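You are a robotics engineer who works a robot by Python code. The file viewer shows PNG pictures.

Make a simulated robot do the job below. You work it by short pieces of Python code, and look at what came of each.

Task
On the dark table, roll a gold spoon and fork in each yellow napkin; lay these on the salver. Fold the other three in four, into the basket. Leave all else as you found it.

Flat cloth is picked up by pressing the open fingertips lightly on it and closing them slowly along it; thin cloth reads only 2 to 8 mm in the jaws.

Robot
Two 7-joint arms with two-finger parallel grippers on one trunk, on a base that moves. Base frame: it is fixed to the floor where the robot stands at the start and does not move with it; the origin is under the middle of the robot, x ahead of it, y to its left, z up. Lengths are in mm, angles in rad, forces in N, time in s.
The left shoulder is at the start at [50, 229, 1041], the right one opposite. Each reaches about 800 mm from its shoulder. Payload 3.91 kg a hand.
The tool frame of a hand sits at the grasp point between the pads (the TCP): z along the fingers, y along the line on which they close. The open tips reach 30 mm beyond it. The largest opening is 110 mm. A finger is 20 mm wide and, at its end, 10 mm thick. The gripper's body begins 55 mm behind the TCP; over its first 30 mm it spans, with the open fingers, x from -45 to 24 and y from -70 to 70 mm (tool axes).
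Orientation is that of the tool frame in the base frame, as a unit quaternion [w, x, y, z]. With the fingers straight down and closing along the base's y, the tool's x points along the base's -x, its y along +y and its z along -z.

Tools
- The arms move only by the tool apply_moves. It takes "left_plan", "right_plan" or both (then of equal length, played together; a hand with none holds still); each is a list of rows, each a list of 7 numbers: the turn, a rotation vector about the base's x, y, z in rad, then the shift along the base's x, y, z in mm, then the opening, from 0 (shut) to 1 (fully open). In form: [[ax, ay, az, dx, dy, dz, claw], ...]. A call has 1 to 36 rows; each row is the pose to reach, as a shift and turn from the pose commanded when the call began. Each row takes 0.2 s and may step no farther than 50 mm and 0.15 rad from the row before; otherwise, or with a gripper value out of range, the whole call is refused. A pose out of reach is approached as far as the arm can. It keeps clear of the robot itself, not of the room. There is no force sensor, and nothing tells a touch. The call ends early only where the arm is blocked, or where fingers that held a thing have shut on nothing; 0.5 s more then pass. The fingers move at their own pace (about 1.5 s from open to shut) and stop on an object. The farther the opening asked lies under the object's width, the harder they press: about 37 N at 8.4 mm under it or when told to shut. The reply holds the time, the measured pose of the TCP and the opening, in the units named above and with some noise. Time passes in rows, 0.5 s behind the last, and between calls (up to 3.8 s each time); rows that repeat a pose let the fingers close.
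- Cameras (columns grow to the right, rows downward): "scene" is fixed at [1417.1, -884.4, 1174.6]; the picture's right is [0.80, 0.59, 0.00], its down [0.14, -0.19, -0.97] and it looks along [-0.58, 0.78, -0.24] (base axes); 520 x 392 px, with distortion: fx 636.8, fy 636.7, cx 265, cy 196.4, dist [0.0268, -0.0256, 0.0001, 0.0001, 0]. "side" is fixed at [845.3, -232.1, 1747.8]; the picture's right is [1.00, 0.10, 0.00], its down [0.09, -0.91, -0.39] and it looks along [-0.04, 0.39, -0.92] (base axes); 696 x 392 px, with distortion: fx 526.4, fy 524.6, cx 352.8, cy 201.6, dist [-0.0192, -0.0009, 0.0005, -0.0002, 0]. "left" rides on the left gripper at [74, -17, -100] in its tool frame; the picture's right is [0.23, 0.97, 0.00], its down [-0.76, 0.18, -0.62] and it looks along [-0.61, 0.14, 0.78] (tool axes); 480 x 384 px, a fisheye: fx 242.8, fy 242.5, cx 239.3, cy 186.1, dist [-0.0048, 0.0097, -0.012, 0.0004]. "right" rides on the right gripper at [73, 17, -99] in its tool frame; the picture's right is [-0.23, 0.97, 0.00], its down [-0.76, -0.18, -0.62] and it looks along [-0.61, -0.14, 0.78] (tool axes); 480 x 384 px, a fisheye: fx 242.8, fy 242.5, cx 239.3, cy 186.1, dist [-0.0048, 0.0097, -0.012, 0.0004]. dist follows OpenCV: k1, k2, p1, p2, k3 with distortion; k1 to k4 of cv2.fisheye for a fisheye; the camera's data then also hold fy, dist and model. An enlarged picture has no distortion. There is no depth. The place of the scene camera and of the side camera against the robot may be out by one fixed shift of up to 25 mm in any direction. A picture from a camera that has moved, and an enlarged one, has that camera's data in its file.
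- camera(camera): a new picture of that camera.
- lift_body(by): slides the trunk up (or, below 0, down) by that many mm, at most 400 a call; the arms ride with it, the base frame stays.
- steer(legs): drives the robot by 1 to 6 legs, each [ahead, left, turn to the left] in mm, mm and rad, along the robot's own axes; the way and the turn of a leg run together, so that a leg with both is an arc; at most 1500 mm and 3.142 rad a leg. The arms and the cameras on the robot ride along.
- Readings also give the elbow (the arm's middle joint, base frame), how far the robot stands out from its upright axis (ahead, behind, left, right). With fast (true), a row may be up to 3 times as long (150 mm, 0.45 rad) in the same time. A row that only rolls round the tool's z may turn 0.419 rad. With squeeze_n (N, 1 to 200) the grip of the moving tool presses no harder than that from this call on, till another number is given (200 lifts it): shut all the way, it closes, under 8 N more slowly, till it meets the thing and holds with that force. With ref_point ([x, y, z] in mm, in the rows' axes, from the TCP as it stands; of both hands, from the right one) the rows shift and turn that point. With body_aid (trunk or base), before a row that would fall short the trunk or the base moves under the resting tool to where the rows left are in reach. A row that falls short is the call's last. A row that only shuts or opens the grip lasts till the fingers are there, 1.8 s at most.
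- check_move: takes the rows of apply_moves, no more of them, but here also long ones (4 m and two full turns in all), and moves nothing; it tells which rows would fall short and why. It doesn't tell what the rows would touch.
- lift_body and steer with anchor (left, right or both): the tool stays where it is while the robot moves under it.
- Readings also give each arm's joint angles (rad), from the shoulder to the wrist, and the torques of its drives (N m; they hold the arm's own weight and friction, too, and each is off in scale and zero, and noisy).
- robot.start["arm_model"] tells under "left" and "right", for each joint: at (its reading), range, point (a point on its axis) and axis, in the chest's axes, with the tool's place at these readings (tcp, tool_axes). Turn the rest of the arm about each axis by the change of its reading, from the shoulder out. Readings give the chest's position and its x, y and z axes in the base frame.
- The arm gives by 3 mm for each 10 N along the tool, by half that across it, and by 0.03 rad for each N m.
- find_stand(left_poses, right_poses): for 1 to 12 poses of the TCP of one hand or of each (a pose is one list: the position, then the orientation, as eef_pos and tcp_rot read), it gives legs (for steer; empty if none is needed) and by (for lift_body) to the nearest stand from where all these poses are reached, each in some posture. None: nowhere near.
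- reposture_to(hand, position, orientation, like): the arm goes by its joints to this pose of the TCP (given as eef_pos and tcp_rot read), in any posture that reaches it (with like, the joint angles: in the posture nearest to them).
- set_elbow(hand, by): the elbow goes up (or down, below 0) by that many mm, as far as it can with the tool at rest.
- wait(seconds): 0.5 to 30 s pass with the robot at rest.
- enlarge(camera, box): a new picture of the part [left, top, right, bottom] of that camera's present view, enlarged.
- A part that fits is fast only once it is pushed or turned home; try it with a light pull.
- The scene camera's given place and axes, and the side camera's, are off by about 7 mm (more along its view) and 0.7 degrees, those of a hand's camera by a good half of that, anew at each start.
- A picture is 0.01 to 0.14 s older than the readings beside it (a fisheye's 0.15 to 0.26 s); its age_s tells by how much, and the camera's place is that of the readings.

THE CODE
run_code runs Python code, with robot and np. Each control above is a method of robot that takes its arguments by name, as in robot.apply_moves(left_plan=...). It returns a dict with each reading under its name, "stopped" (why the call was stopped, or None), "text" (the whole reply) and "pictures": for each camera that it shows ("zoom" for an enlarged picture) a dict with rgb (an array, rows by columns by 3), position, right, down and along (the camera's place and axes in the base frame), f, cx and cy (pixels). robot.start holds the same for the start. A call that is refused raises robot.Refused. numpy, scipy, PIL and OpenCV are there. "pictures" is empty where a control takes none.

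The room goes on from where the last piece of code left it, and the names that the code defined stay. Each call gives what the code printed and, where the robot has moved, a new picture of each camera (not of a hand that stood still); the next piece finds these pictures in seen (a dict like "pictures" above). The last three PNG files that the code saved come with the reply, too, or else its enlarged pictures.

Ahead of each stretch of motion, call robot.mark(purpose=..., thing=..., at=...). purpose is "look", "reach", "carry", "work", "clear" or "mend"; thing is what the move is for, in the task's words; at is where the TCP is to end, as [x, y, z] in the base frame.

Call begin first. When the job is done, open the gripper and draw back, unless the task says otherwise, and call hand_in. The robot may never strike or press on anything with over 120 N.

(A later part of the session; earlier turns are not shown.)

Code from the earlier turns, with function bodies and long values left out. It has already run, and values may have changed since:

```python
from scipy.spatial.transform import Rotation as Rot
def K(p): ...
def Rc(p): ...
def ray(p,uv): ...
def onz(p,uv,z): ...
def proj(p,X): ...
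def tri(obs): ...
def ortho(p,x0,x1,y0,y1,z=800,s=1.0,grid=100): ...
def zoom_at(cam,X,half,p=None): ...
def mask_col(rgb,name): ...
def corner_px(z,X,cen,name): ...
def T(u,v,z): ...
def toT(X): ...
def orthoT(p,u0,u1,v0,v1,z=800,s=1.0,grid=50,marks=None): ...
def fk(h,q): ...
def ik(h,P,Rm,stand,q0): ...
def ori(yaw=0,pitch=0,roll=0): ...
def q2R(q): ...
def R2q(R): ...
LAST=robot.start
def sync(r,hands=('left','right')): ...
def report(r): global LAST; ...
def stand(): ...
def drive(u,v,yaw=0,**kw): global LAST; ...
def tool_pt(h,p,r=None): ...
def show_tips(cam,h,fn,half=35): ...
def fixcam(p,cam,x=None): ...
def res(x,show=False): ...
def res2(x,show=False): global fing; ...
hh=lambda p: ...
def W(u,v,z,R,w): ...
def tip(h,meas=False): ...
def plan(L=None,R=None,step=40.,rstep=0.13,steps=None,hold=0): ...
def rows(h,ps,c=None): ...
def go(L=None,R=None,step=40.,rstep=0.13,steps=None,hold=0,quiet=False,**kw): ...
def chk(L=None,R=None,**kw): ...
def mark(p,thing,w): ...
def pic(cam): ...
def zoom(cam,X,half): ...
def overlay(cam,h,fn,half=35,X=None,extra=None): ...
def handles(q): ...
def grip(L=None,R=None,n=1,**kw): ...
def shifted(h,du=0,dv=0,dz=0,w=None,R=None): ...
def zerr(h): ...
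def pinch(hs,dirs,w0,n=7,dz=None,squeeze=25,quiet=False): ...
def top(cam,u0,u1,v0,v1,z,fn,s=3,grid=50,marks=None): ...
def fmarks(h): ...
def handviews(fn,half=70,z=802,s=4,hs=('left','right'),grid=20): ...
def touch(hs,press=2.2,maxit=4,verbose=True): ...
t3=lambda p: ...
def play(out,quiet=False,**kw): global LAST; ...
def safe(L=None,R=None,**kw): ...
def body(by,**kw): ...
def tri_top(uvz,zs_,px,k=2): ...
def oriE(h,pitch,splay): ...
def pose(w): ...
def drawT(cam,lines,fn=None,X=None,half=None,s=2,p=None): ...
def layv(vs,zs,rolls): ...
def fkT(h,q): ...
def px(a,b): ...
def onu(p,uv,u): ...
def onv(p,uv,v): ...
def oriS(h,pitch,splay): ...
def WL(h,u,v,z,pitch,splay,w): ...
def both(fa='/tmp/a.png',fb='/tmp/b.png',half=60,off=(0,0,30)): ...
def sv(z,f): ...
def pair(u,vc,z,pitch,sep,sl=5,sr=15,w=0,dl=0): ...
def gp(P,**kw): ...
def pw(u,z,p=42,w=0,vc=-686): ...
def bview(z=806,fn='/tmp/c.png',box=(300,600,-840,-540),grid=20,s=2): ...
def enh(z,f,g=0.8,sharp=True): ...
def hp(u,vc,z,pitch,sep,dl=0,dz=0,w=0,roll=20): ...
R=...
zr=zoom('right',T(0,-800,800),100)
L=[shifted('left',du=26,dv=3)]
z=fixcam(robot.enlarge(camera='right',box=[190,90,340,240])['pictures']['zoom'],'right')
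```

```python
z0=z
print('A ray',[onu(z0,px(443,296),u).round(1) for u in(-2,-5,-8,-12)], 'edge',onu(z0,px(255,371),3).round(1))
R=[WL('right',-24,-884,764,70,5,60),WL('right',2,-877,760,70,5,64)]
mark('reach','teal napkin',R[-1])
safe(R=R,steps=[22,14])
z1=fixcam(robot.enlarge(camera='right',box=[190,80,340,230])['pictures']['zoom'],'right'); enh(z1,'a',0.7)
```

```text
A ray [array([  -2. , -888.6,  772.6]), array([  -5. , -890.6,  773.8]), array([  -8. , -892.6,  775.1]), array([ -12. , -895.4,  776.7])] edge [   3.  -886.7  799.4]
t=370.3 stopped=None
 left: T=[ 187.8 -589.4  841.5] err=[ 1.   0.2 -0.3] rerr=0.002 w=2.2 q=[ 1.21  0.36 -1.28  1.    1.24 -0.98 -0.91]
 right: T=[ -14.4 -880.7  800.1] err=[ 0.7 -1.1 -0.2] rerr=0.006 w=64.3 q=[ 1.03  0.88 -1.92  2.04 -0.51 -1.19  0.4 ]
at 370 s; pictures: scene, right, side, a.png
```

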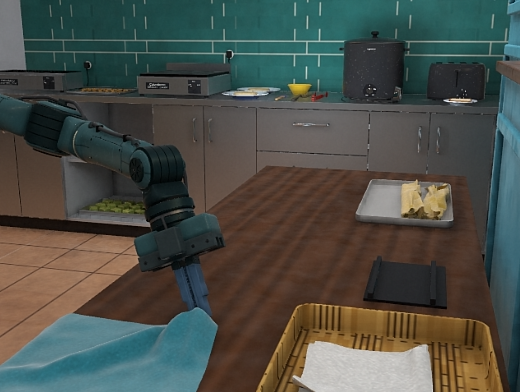

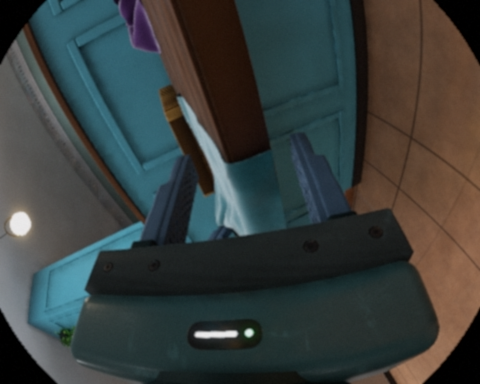

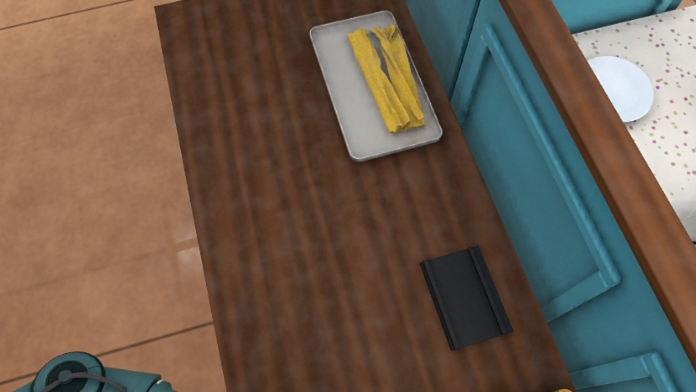

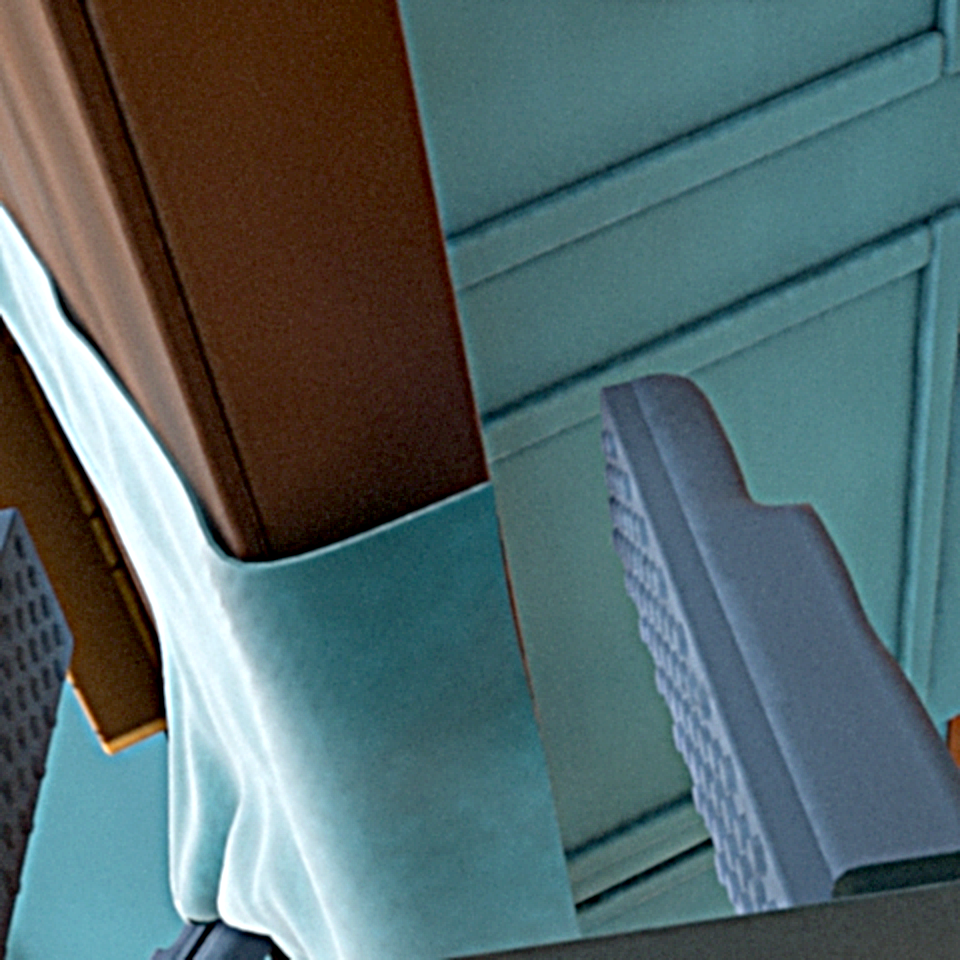

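```python
X,e=tri([(z0,px(443,296)),(z1,px(493,481))]); print('A',toT(X).round(1),e)
X,e=tri([(z0,px(255,371)),(z1,px(262,562))]); print('bend',toT(X).round(1),e)
for u in(0,3,6): print(u,'top',onu(z1,px(150,250),u).round(1),'bot',onu(z1,px(447,250),u).round(1),'| z0 top',onu(z0,px(215,200),u).round(1),'bot',onu(z0,px(422,200),u).round(1))
w=LAST['right_grip_width']/2
for a in(10,-10):
    P=tool_pt('right',[a,w,30]); P2=tool_pt('right',[a,-w,30]); P=P if P[2]<P2[2] else P2; print(toT(P).round(1),((proj(z1,P)[0]+.5)*2).round())
```

```text
A [ -21.4 -901.9  780.9] [0.39 0.39]
bend [  -0.9 -888.9  799.7] [0.62 0.62]
0 top [   0.  -922.9  800.1] bot [   0.  -912.3  773.5] | z0 top [   0.  -913.5  798.5] bot [   0.  -902.   772.2]
3 top [   3.  -921.6  799.6] bot [   3.  -910.7  772.4] | z0 top [   3.  -911.9  797.8] bot [   3.  -900.3  771. ]
6 top [   6.  -920.3  799.1] bot [   6.  -909.   771.2] | z0 top [   6.  -910.4  797.1] bot [   6.  -898.5  769.8]
[   3.3 -888.   759.3] [588. 398.]
[   1.6 -868.1  759.9] [605. 551.]
at 370 s; pictures: none, as the robot has not moved
```

```python
R=[WL('right',u,-879,z,70,5,w) for u,z,w in((1,768,58),(-4,772,52),(-8,780,42),(-10,790,30),(-8,799,18),(-5,804,8),(-5,806,0))]
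safe(R=R,step=10,hold=1,squeeze_n=30)
z1=fixcam(robot.enlarge(camera='right',box=[170,90,300,220])['pictures']['zoom'],'right'); enh(z1,'a',0.7)
def oriR(h,pitch,splay,roll): return oriS(h,pitch,splay)*Rot.from_euler('z',roll,degrees=True)
print(toT(T(0,0,0)+100*oriR('right',68,5,-90).apply([1,0,0.])).round())
```

```text
t=372.6 stopped=None
 left: T=[ 187.8 -589.4  841.5] err=[ 1.   0.2 -0.3] rerr=0.002 w=2.2 q=[ 1.21  0.36 -1.28  1.    1.24 -0.98 -0.91]
 right: T=[ -32.5 -881.9  815.8] err=[ 0.6 -0.3 -0.4] rerr=0.003 w=1.8 q=[ 1.03  0.92 -1.92  2.13 -0.51 -1.23  0.37]
[37. -0. 93.]
at 373 s; pictures: scene, right, side, a.png
```

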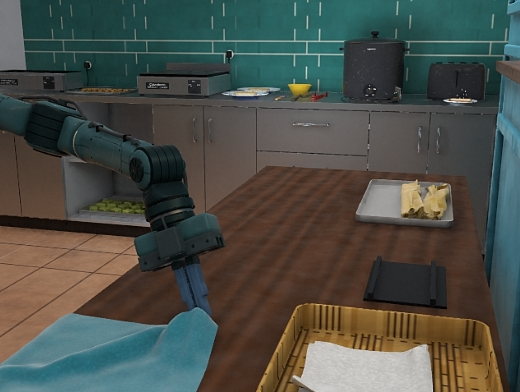

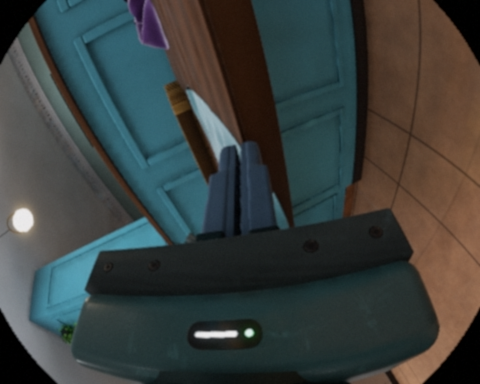

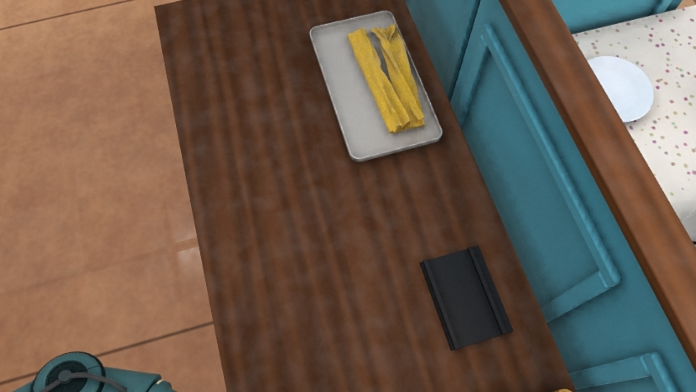

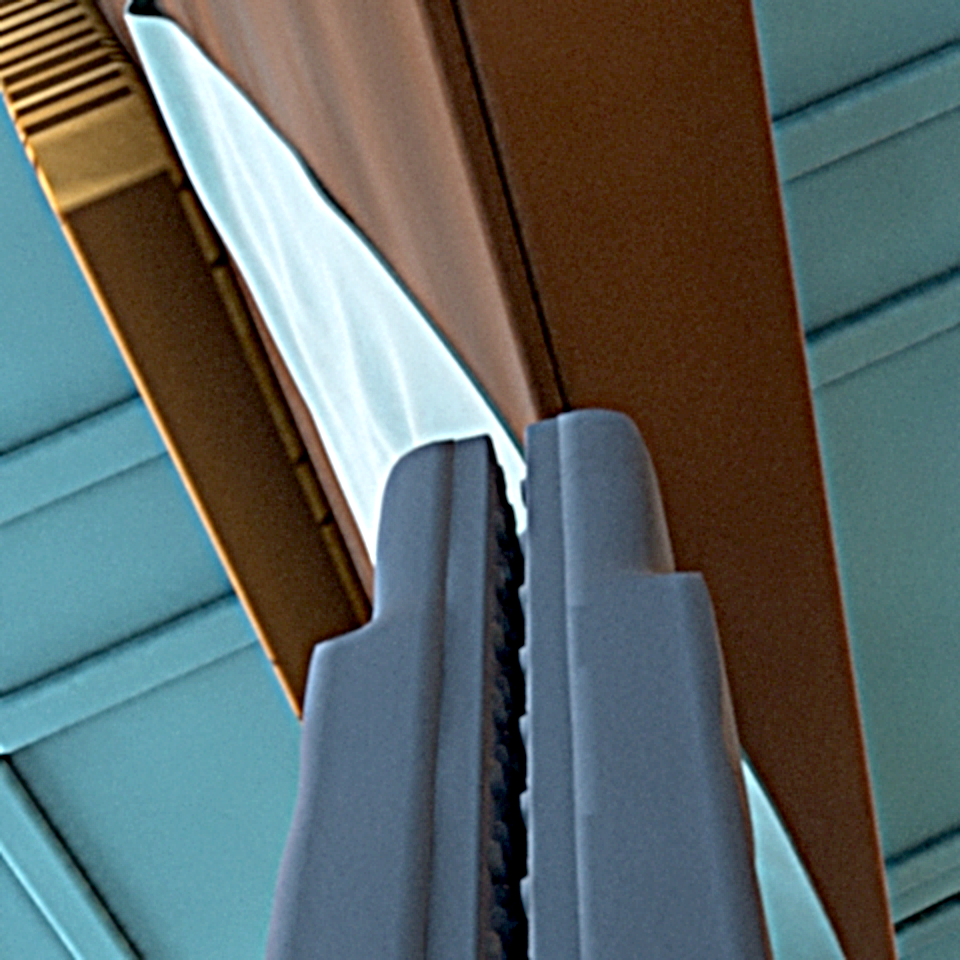

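```python
def arcp(th,u,roll,pitch=66,r=130,vm=-746): return W(u,vm+r*np.cos(np.radians(th)),804+r*np.sin(np.radians(th)),oriR('right',pitch,6,roll),0)
R=[arcp(166,-4,-10,68),arcp(145,0,-28,65),arcp(115,4,-55,62),arcp(85,2,-80,62),arcp(58,-2,-102,64),arcp(36,-4,-118,66)]
L=[shifted('left',w=20,dz=3),shifted('left',du=-8,dv=16,dz=34,w=26),W(110,-540,885,oriS('left',36,20),34),W(20,-510,880,oriS('left',50,22),40),W(-40,-498,850,oriS('left',58,24),44),W(-55,-495,825,oriS('left',62,24),46)]
mark('work','teal napkin',arcp(6,0,-135))
safe(L=L,R=R,steps=[14,22,34,34,30,26])
zl=zoom('left',T(0,-650,810),75); enh(zl,'a',0.8); drawT('scene',[],'/tmp/c.png',T(90,-680,820),130)
```

```text
t=376.6 stopped=None
 left: T=[ -78.4 -483.   838. ] err=[ 0.8 -0.2  0.1] rerr=0.003 w=46.1 q=[ 0.36  1.31 -1.13  2.29 -0.44 -0.53  0.17]
 right: T=[ -30.8 -644.5  892.1] err=[ 0.4 -0.6 -0.4] rerr=0.004 w=1.8 q=[ 1.68 -0.06 -2.18  1.94  0.38 -1.57 -1.33]
at 377 s; pictures: scene, right, left, side, a.png, c.png
```

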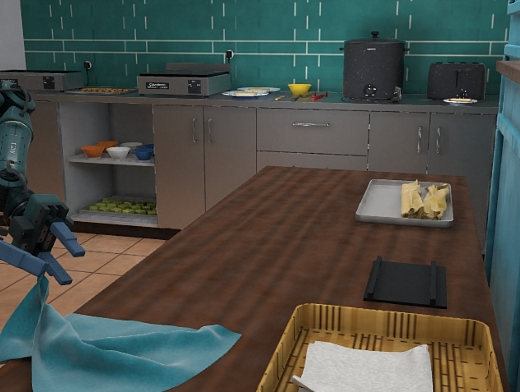

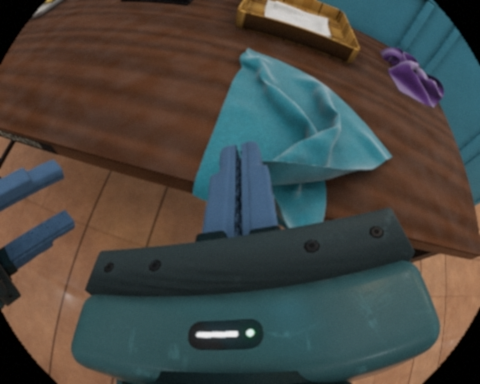

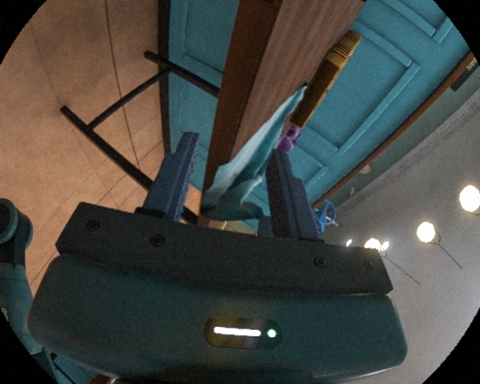

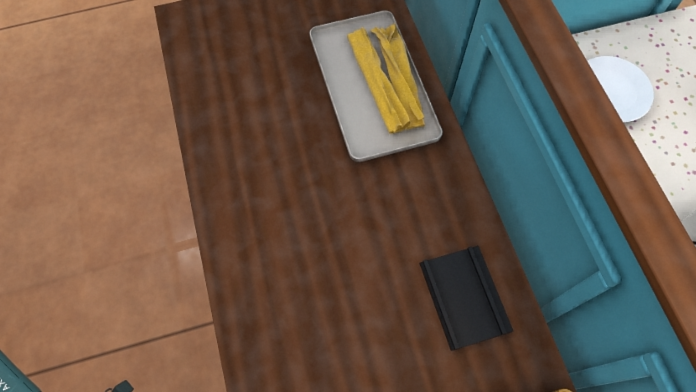

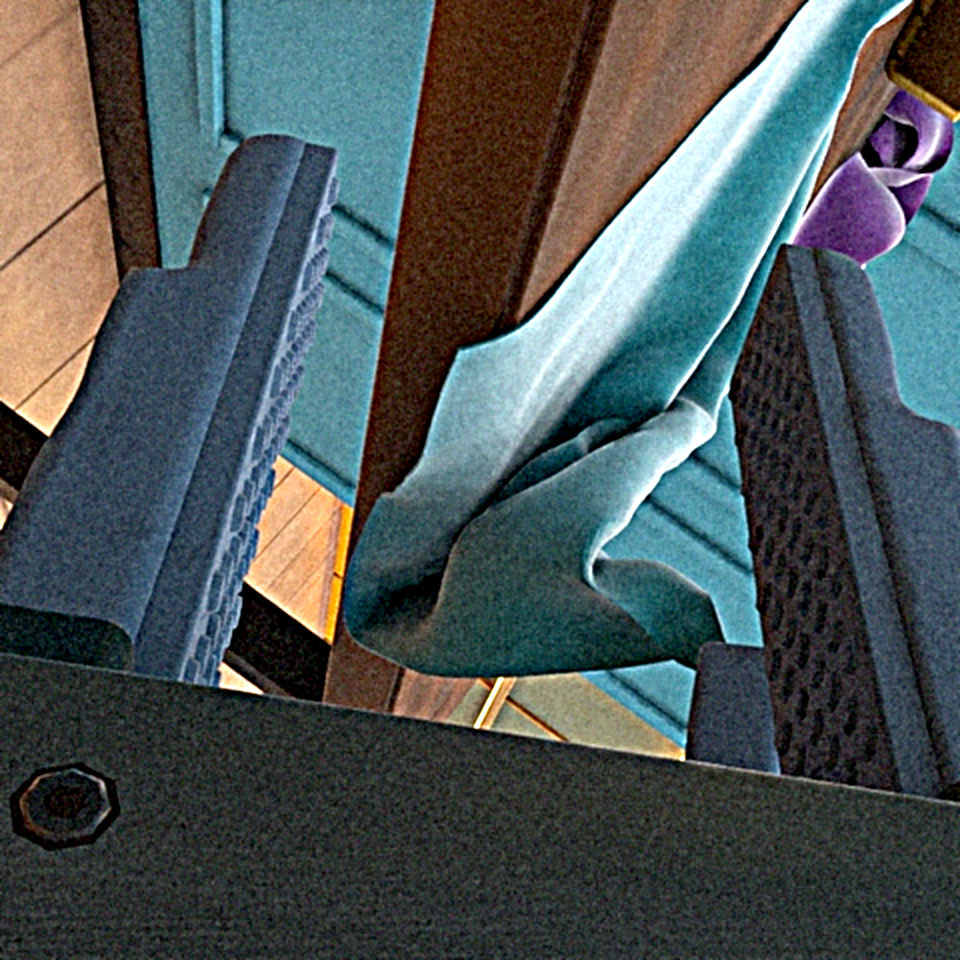

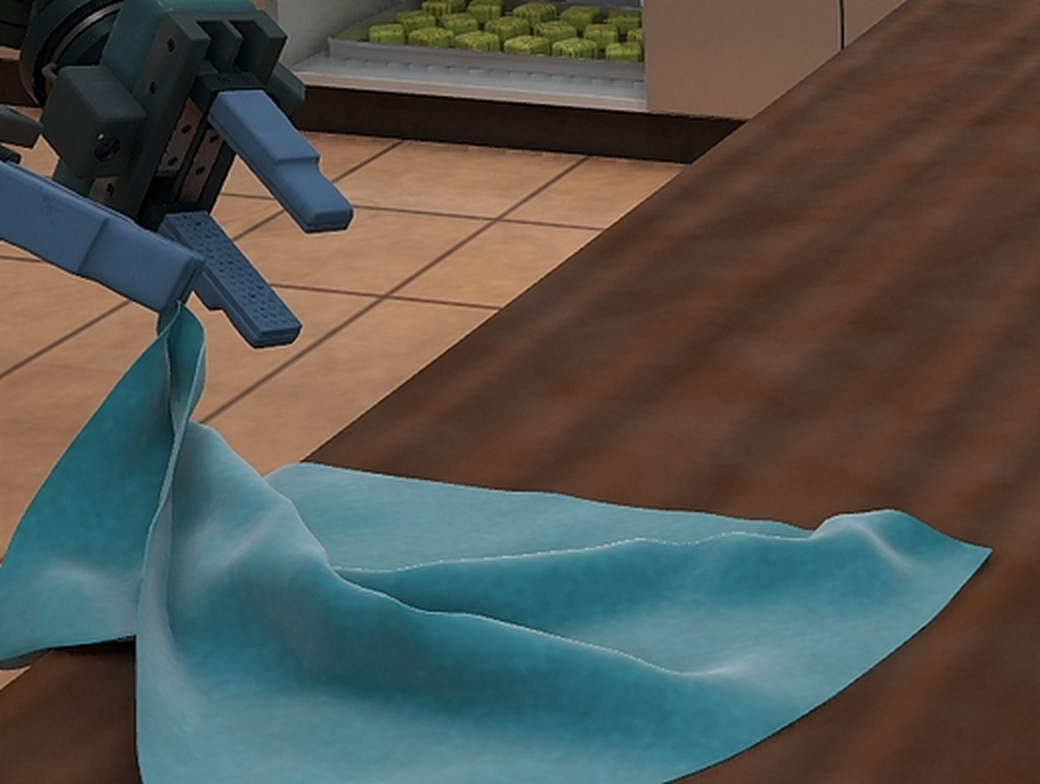

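```python
zr=fixcam(robot.enlarge(camera='right',box=[180,100,400,260])['pictures']['zoom'],'right'); enh(zr,'a',0.8)
pr=pic('right')
X,e=tri([(zl,px(457,349)),(pr,(192.5,193))]); print('B',toT(X).round(1),e)
orthoT(zr,-60,140,-840,-560,z=800,s=3.5,grid=20).save('/tmp/b.png')
print('edge',onu(zl,px(520,327),3).round(1))
```

```text
B [   0.  -609.8  794. ] [1.39 1.39]
edge [   3.  -596.7  803.3]
at 377 s; pictures: a.png, b.png
```

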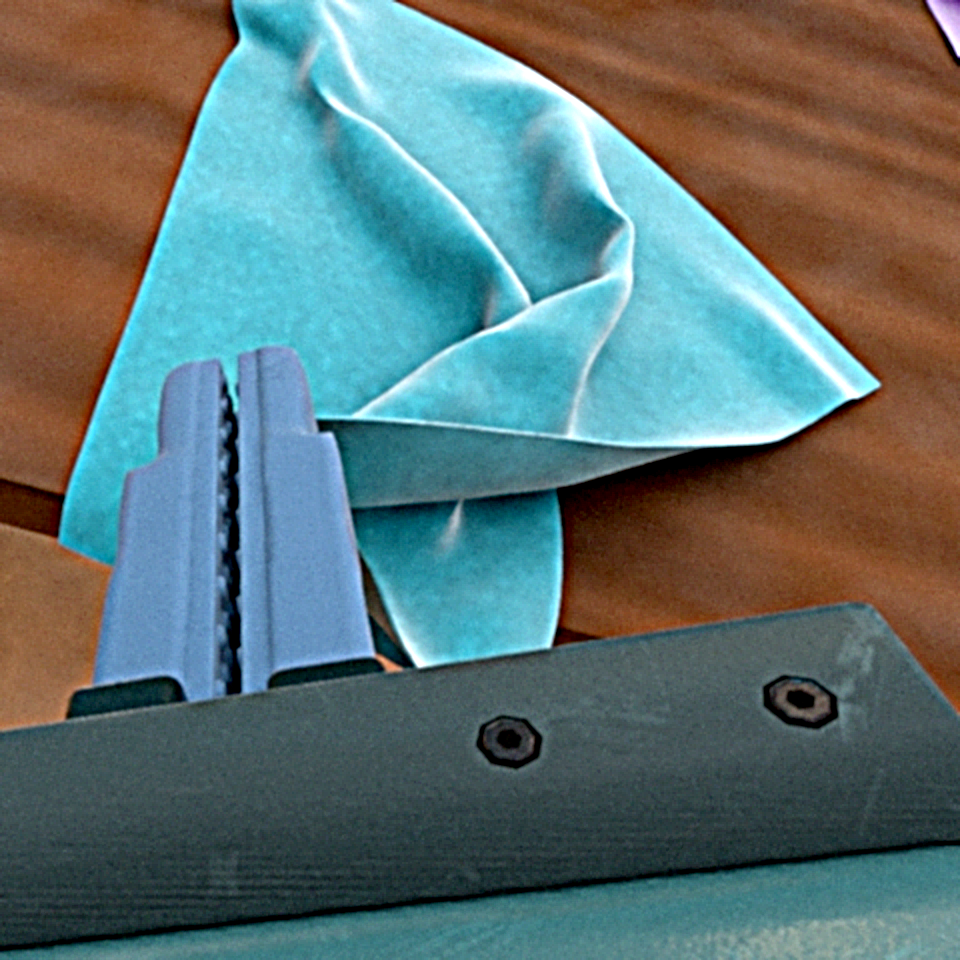

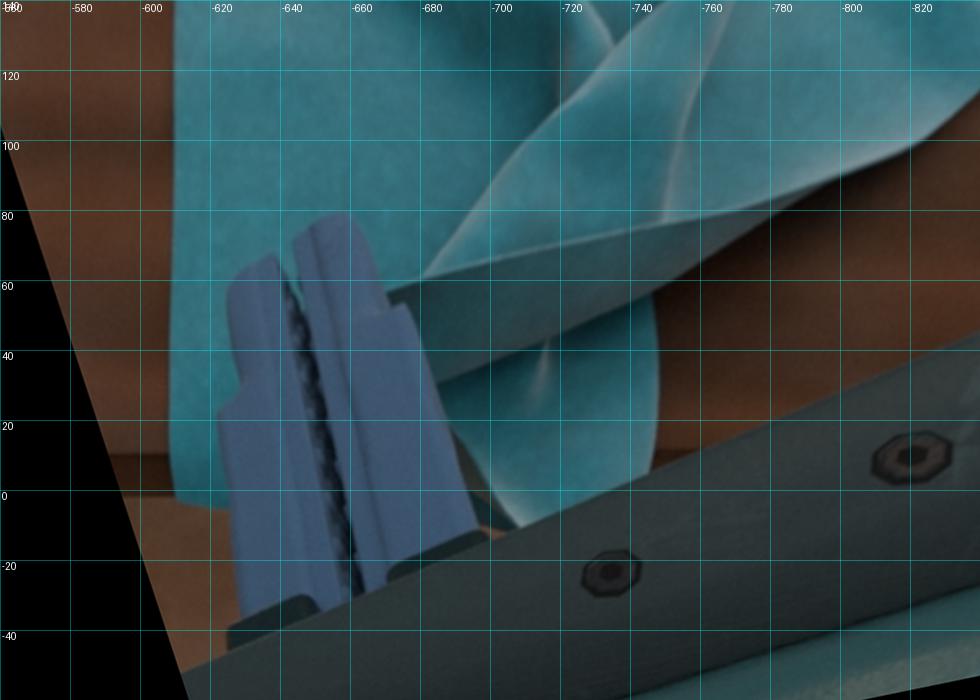

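```python
R=[W(0,-626,850,oriR('right',66,6,-128),0),W(5,-619,821,oriR('right',67,6,-136),0)]
safe(R=R,steps=[20,16])
zl=zoom('left',T(0,-650,805),60); enh(zl,'a',0.8); drawT('scene',[],'/tmp/c.png',T(40,-660,820),80)
zr=fixcam(robot.enlarge(camera='right',box=[170,70,400,260])['pictures']['zoom'],'right'); sv(zr,'b')
```

```text
t=377.9 stopped=None
 left: T=[ -78.6 -483.   837.8] err=[ 0.6 -0.2 -0.1] rerr=0.004 w=46.1 q=[ 0.39  1.31 -1.17  2.28 -0.46 -0.54  0.18]
 right: T=[ -22.4 -622.9  832.4] err=[ 0.1 -0.8 -0.3] rerr=0.002 w=1.8 q=[ 1.49 -0.13 -2.25  1.73  0.26 -1.54 -1.64]
at 378 s; pictures: scene, right, side, a.png, c.png, b.png
```

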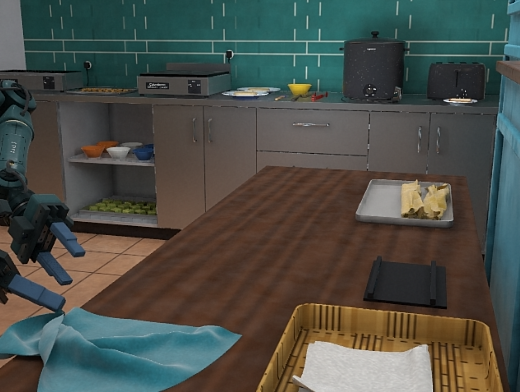

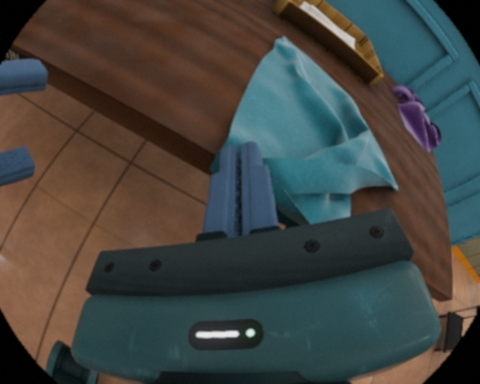

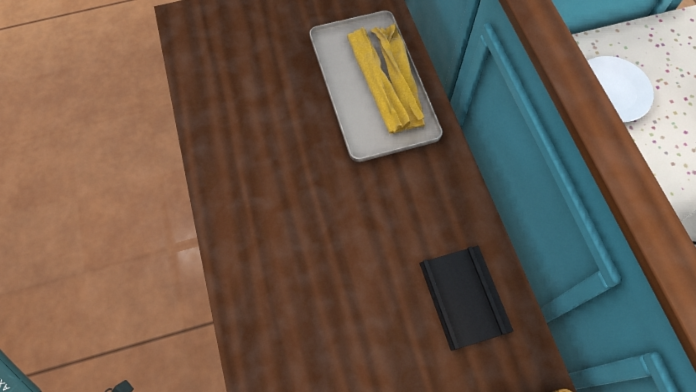

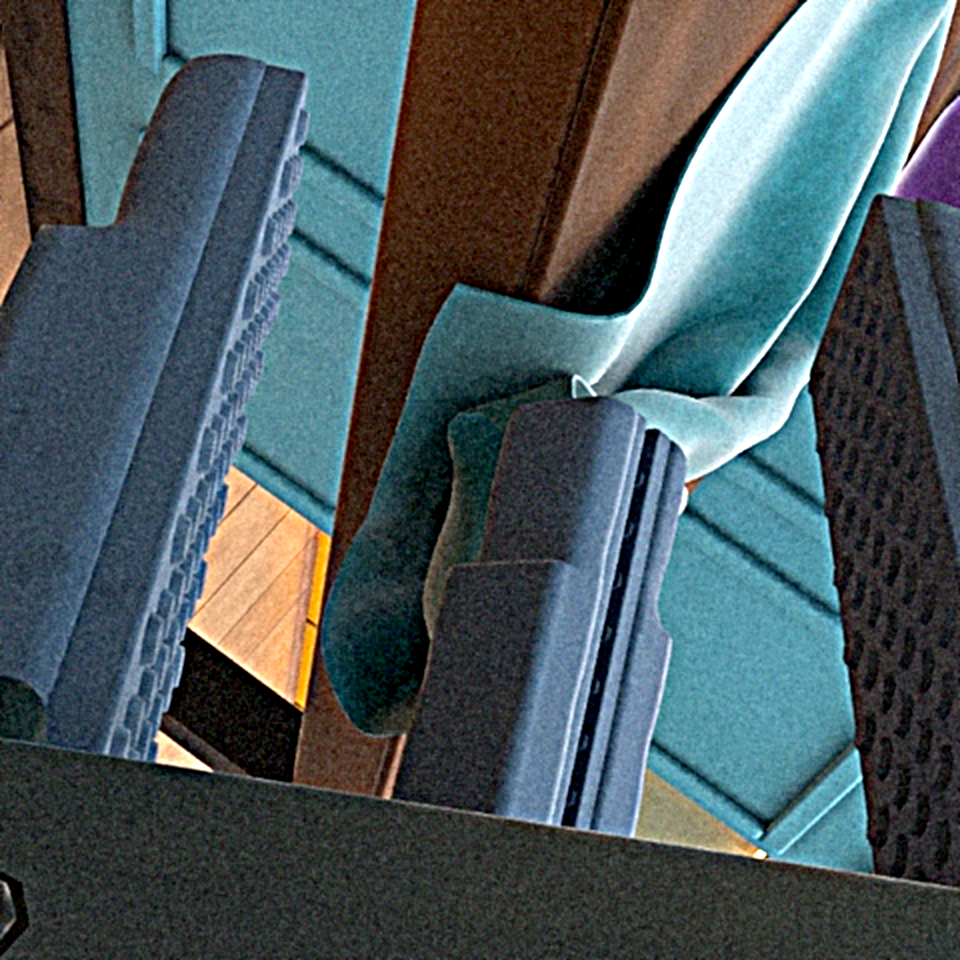

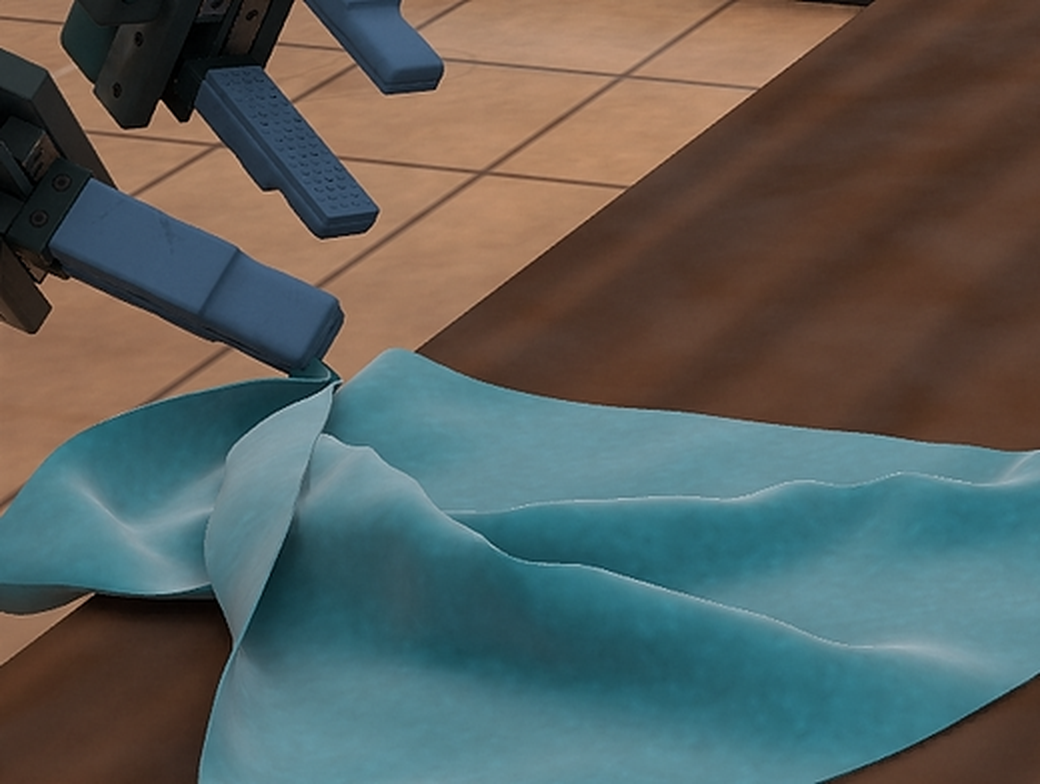

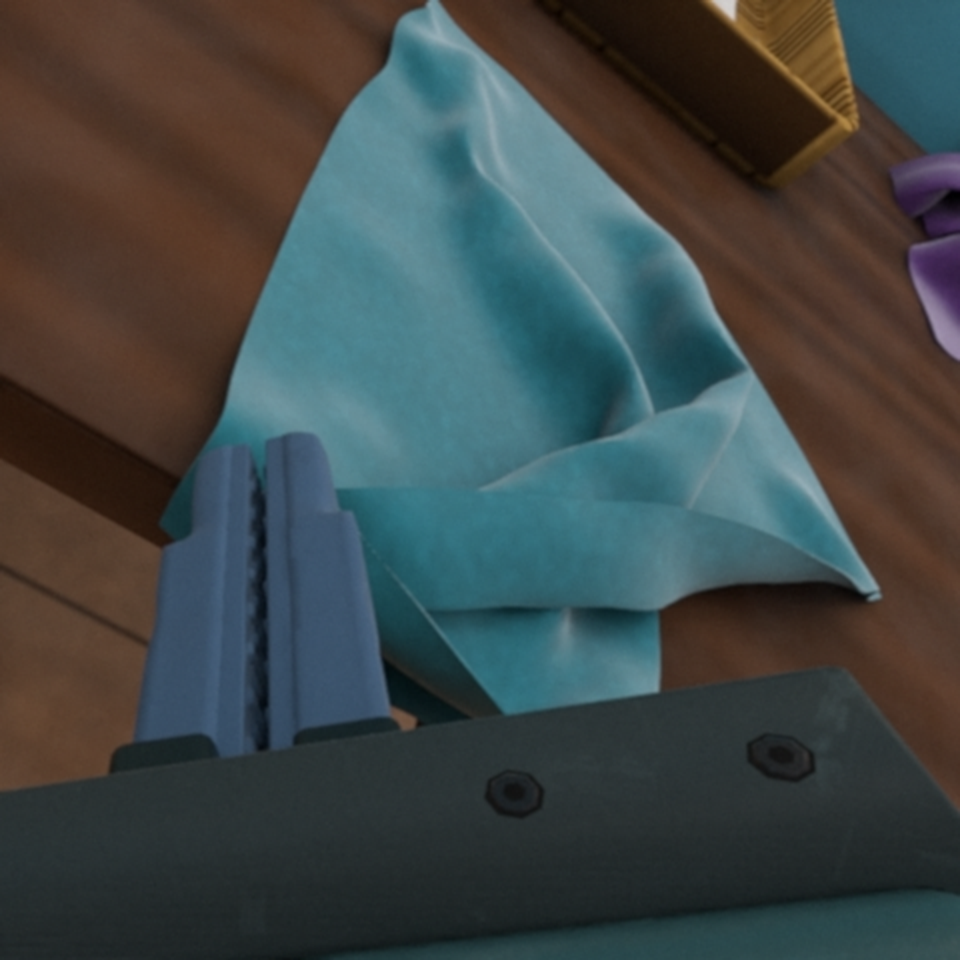

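```python
go(R=[W(0,-614,820,oriR('right',67,6,-138),0)],quiet=True)
R=[W(0,-614,823,oriR('right',67,6,-138),15),W(-30,-615,836,oriR('right',67,6,-132),20),W(-56,-660,838,oriR('right',67,8,-85),34),W(-52,-715,820,oriR('right',68,10,-35),46),WL('right',-50,-745,780,70,12,50)]
L=[shifted('left'),shifted('left'),shifted('left',dv=-8),W(-50,-555,812,oriS('left',66,16),46),WL('left',-44,-606,778,70,10,48)]
mark('reach','teal napkin',R[-1])
safe(L=L,R=R,steps=[10,16,30,30,30])
zl=zoom('left',T(0,-650,800),75); enh(zl,'a',0.8); zr=zoom('right',T(0,-700,800),75); enh(zr,'b',0.8); drawT('scene',[],'/tmp/c.png',T(40,-660,810),80)
```

```text
t=383.4 stopped=None
 left: T=[ -62.4 -600.5  810.7] err=[1.1 0.3 0. ] rerr=0.006 w=46.1 q=[ 0.38  0.71 -1.27  2.14 -0.63 -1.13 -0.08]
 right: T=[ -67.8 -751.3  812.8] err=[ 1.2 -0.1 -0.7] rerr=0.003 w=49.1 q=[ 0.86  0.59 -1.8   2.1  -0.52 -1.39  0.2 ]
at 383 s; pictures: scene, right, left, side, a.png, b.png, c.png
```

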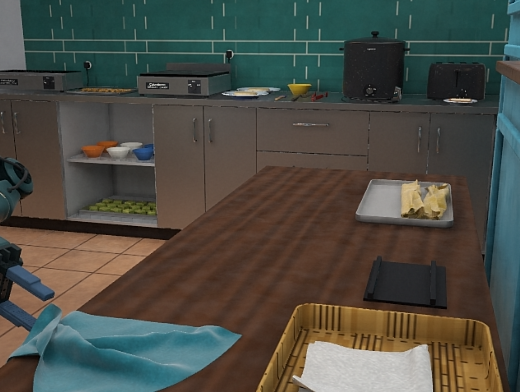

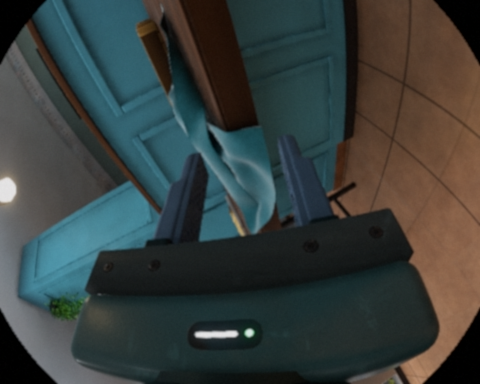

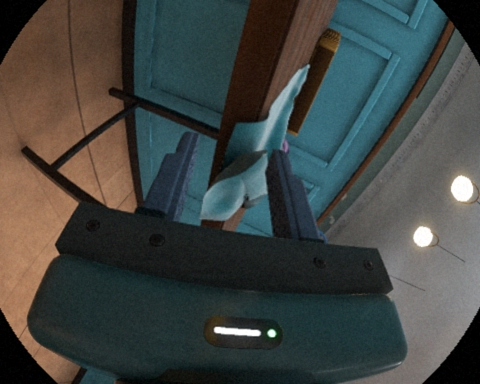

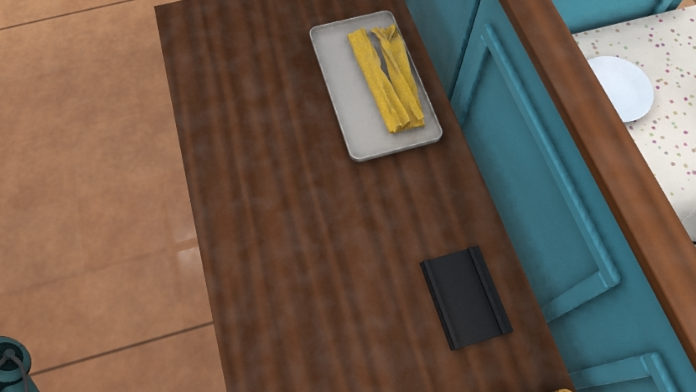

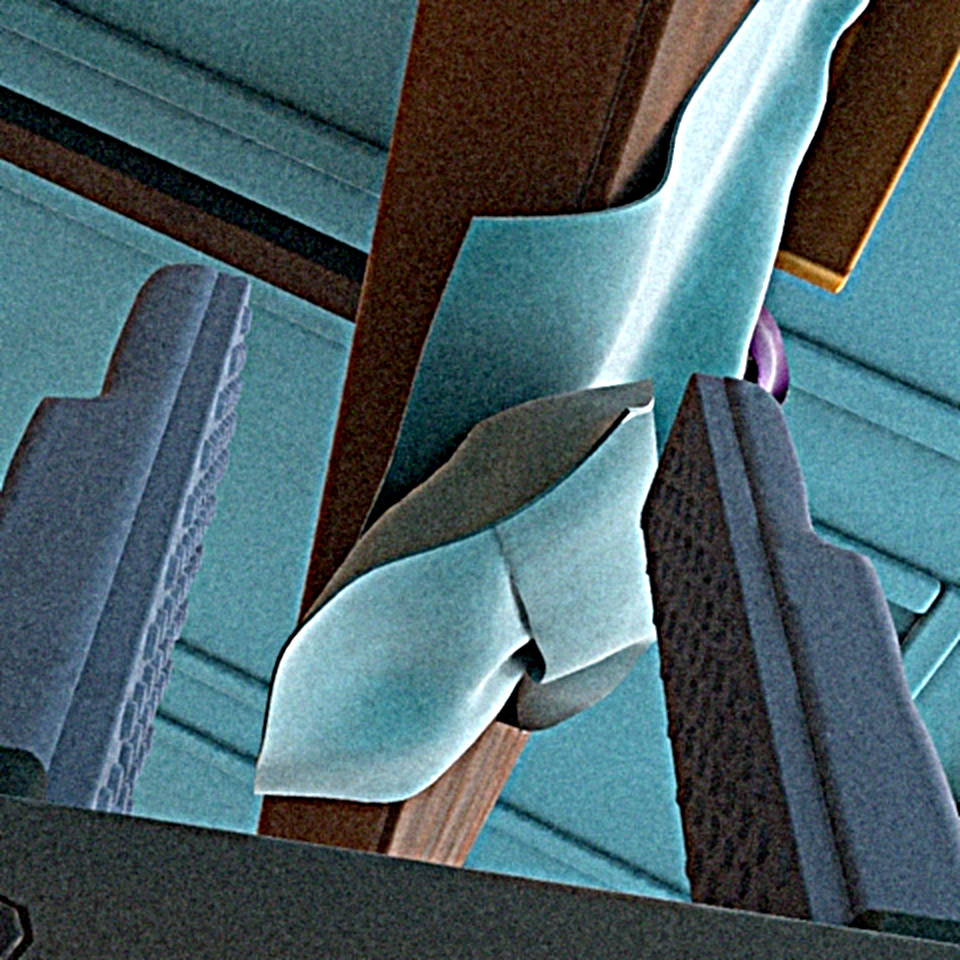

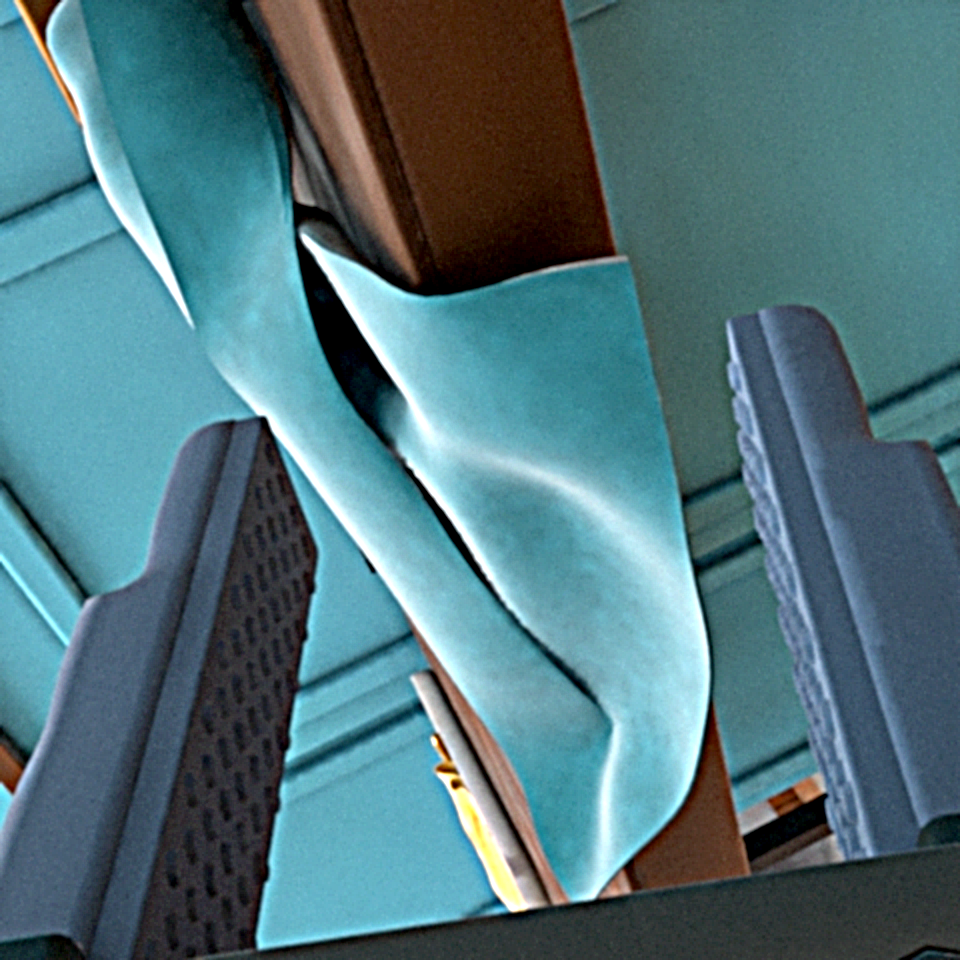

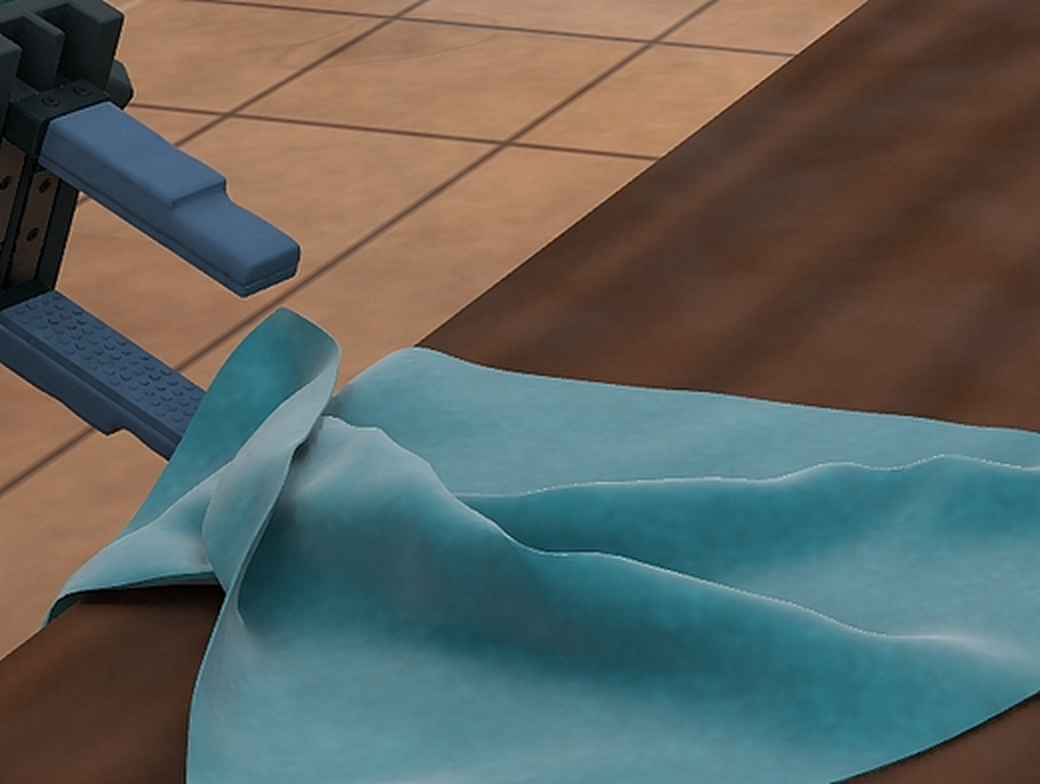

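```python
zs=zoom('scene',T(40,-660,810),80)
X,e=tri([(zl,px(652,381)),(zs,px(283,308))]); print('A',toT(X).round(1),e)
print('B ray',[onv(zl,px(472,218),v).round(1) for v in(-600,-605,-610)],'bend',[onv(zl,px(655,197),v).round(1) for v in(-605,)])
X,e=tri([(zl,px(256,793)),(zr,px(626,257))]); print('M',toT(X).round(1),e)
print('edge R',onu(zr,px(425,293),3).round(1))
print('A edge',[onv(zl,px(*uv),v).round() for uv,v in(((495,522),-650),((495,522),-670),((380,570),-680),((380,570),-700))])
z=zoom('left',toT(X)*0+T(0,-630,815),38); sv(z,'a'); z=zoom('scene',T(0,-640,815),36); sv(z,'b')
```

```text
A [ -24.1 -603.9  815.7] [4.41 4.41]
B ray [array([  -8.5, -600. ,  789.8]), array([  -1.1, -605. ,  787.8]), array([   6.3, -610. ,  785.8])] bend [array([  20.9, -605. ,  805.9])]
M [  -8.6 -738.7  774.9] [1.48 1.48]
edge R [   3.  -737.7  798.4]
A edge [array([  -3., -650.,  803.]), array([  17., -670.,  800.]), array([   5., -680.,  786.]), array([  23., -700.,  781.])]
at 383 s; pictures: a.png, b.png
```

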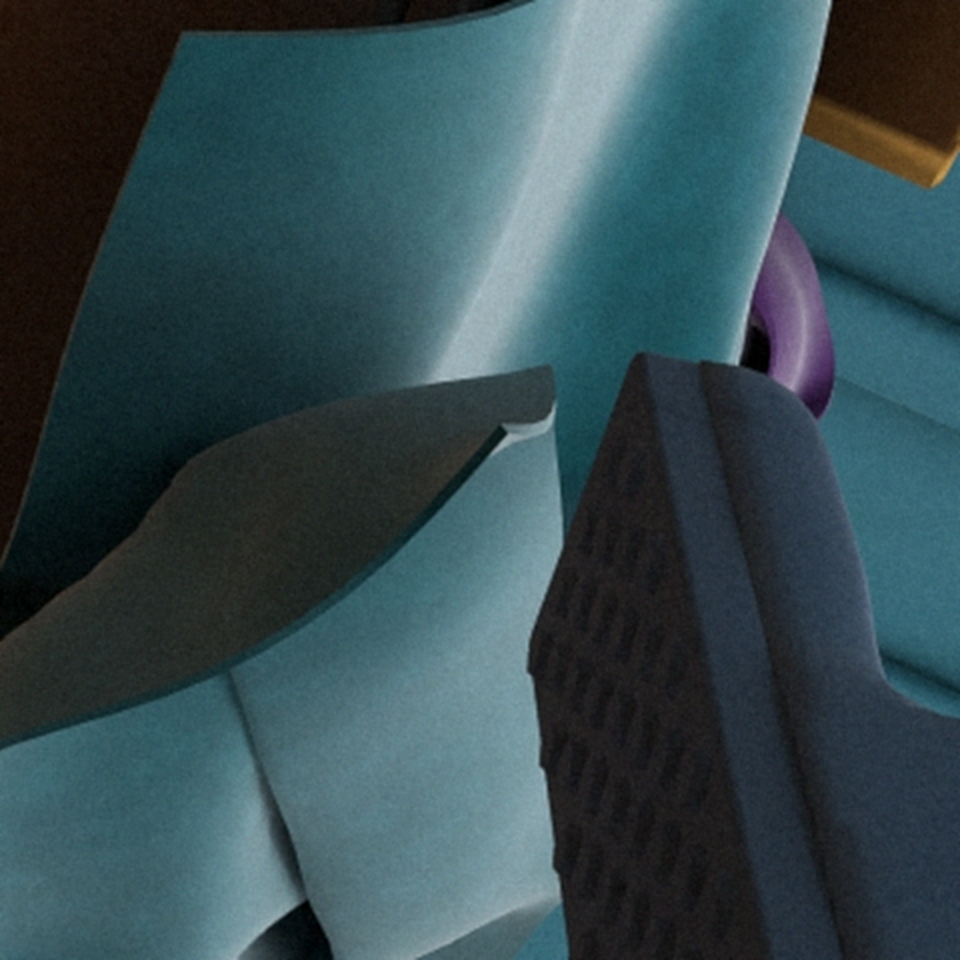

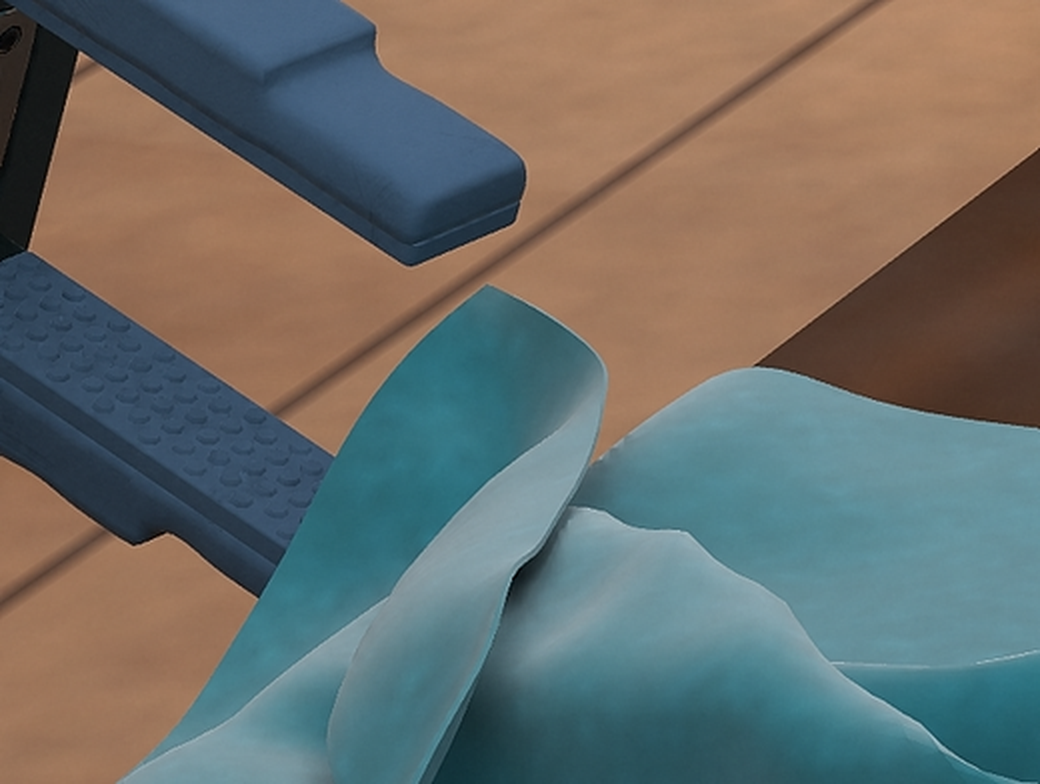

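```python
za=zoom('left',T(0,-630,815),38); zb=zoom('scene',T(0,-640,815),36)
X,e=tri([(za,px(505,427)),(zb,px(487,286))]); print('A',toT(X).round(1),e)
X,e=tri([(za,px(552,367)),(zb,px(604,365))]); print('curl',toT(X).round(1),e)
w=LAST['left_grip_width']/2
for a in(10,-10):
    for b in (w,-w):
        P=tool_pt('left',[a,b,30]); print(toT(P).round(1),((proj(zb,P)[0]+.5)*2).round(),((proj(za,P)[0]+.5)*2).round())
print('B from two left views',[toT(tri([(zl,px(472,218)),(zoom('scene',T(0,-640,815),36),px(*uv))])[0]).round(1) for uv in [(700,430)]])
for u in(0,3,6): print(u,'L top',onu(zl,px(625,100),u).round(1),'bot',onu(zl,px(398,100),u).round(1))
```

```text
A [ -24.2 -606.9  815.7] [2.57 2.57]
curl [   2.6 -622.1  814.5] [2.78 2.78]
[ -25.1 -595.9  821.6] [541. 199.] [622. 356.]
[ -41.  -596.1  778.3] [461. 487.] [-257.  172.]
[ -28.5 -615.6  822.8] [432. 245.] [513. 662.]
[ -44.3 -615.7  779.6] [352. 537.] [-304.  504.]
B from two left views [array([  -4. , -600. ,  790.5])]
0 L top [   0.  -582.9  801.5] bot [   0.  -594.6  774.7]
3 L top [   3.  -584.5  801. ] bot [   3.  -596.4  773.7]
6 L top [   6.  -586.1  800.5] bot [   6.  -598.2  772.6]
at 383 s; pictures: 944_zoom.png, 946_zoom.png, 948_zoom.png
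```

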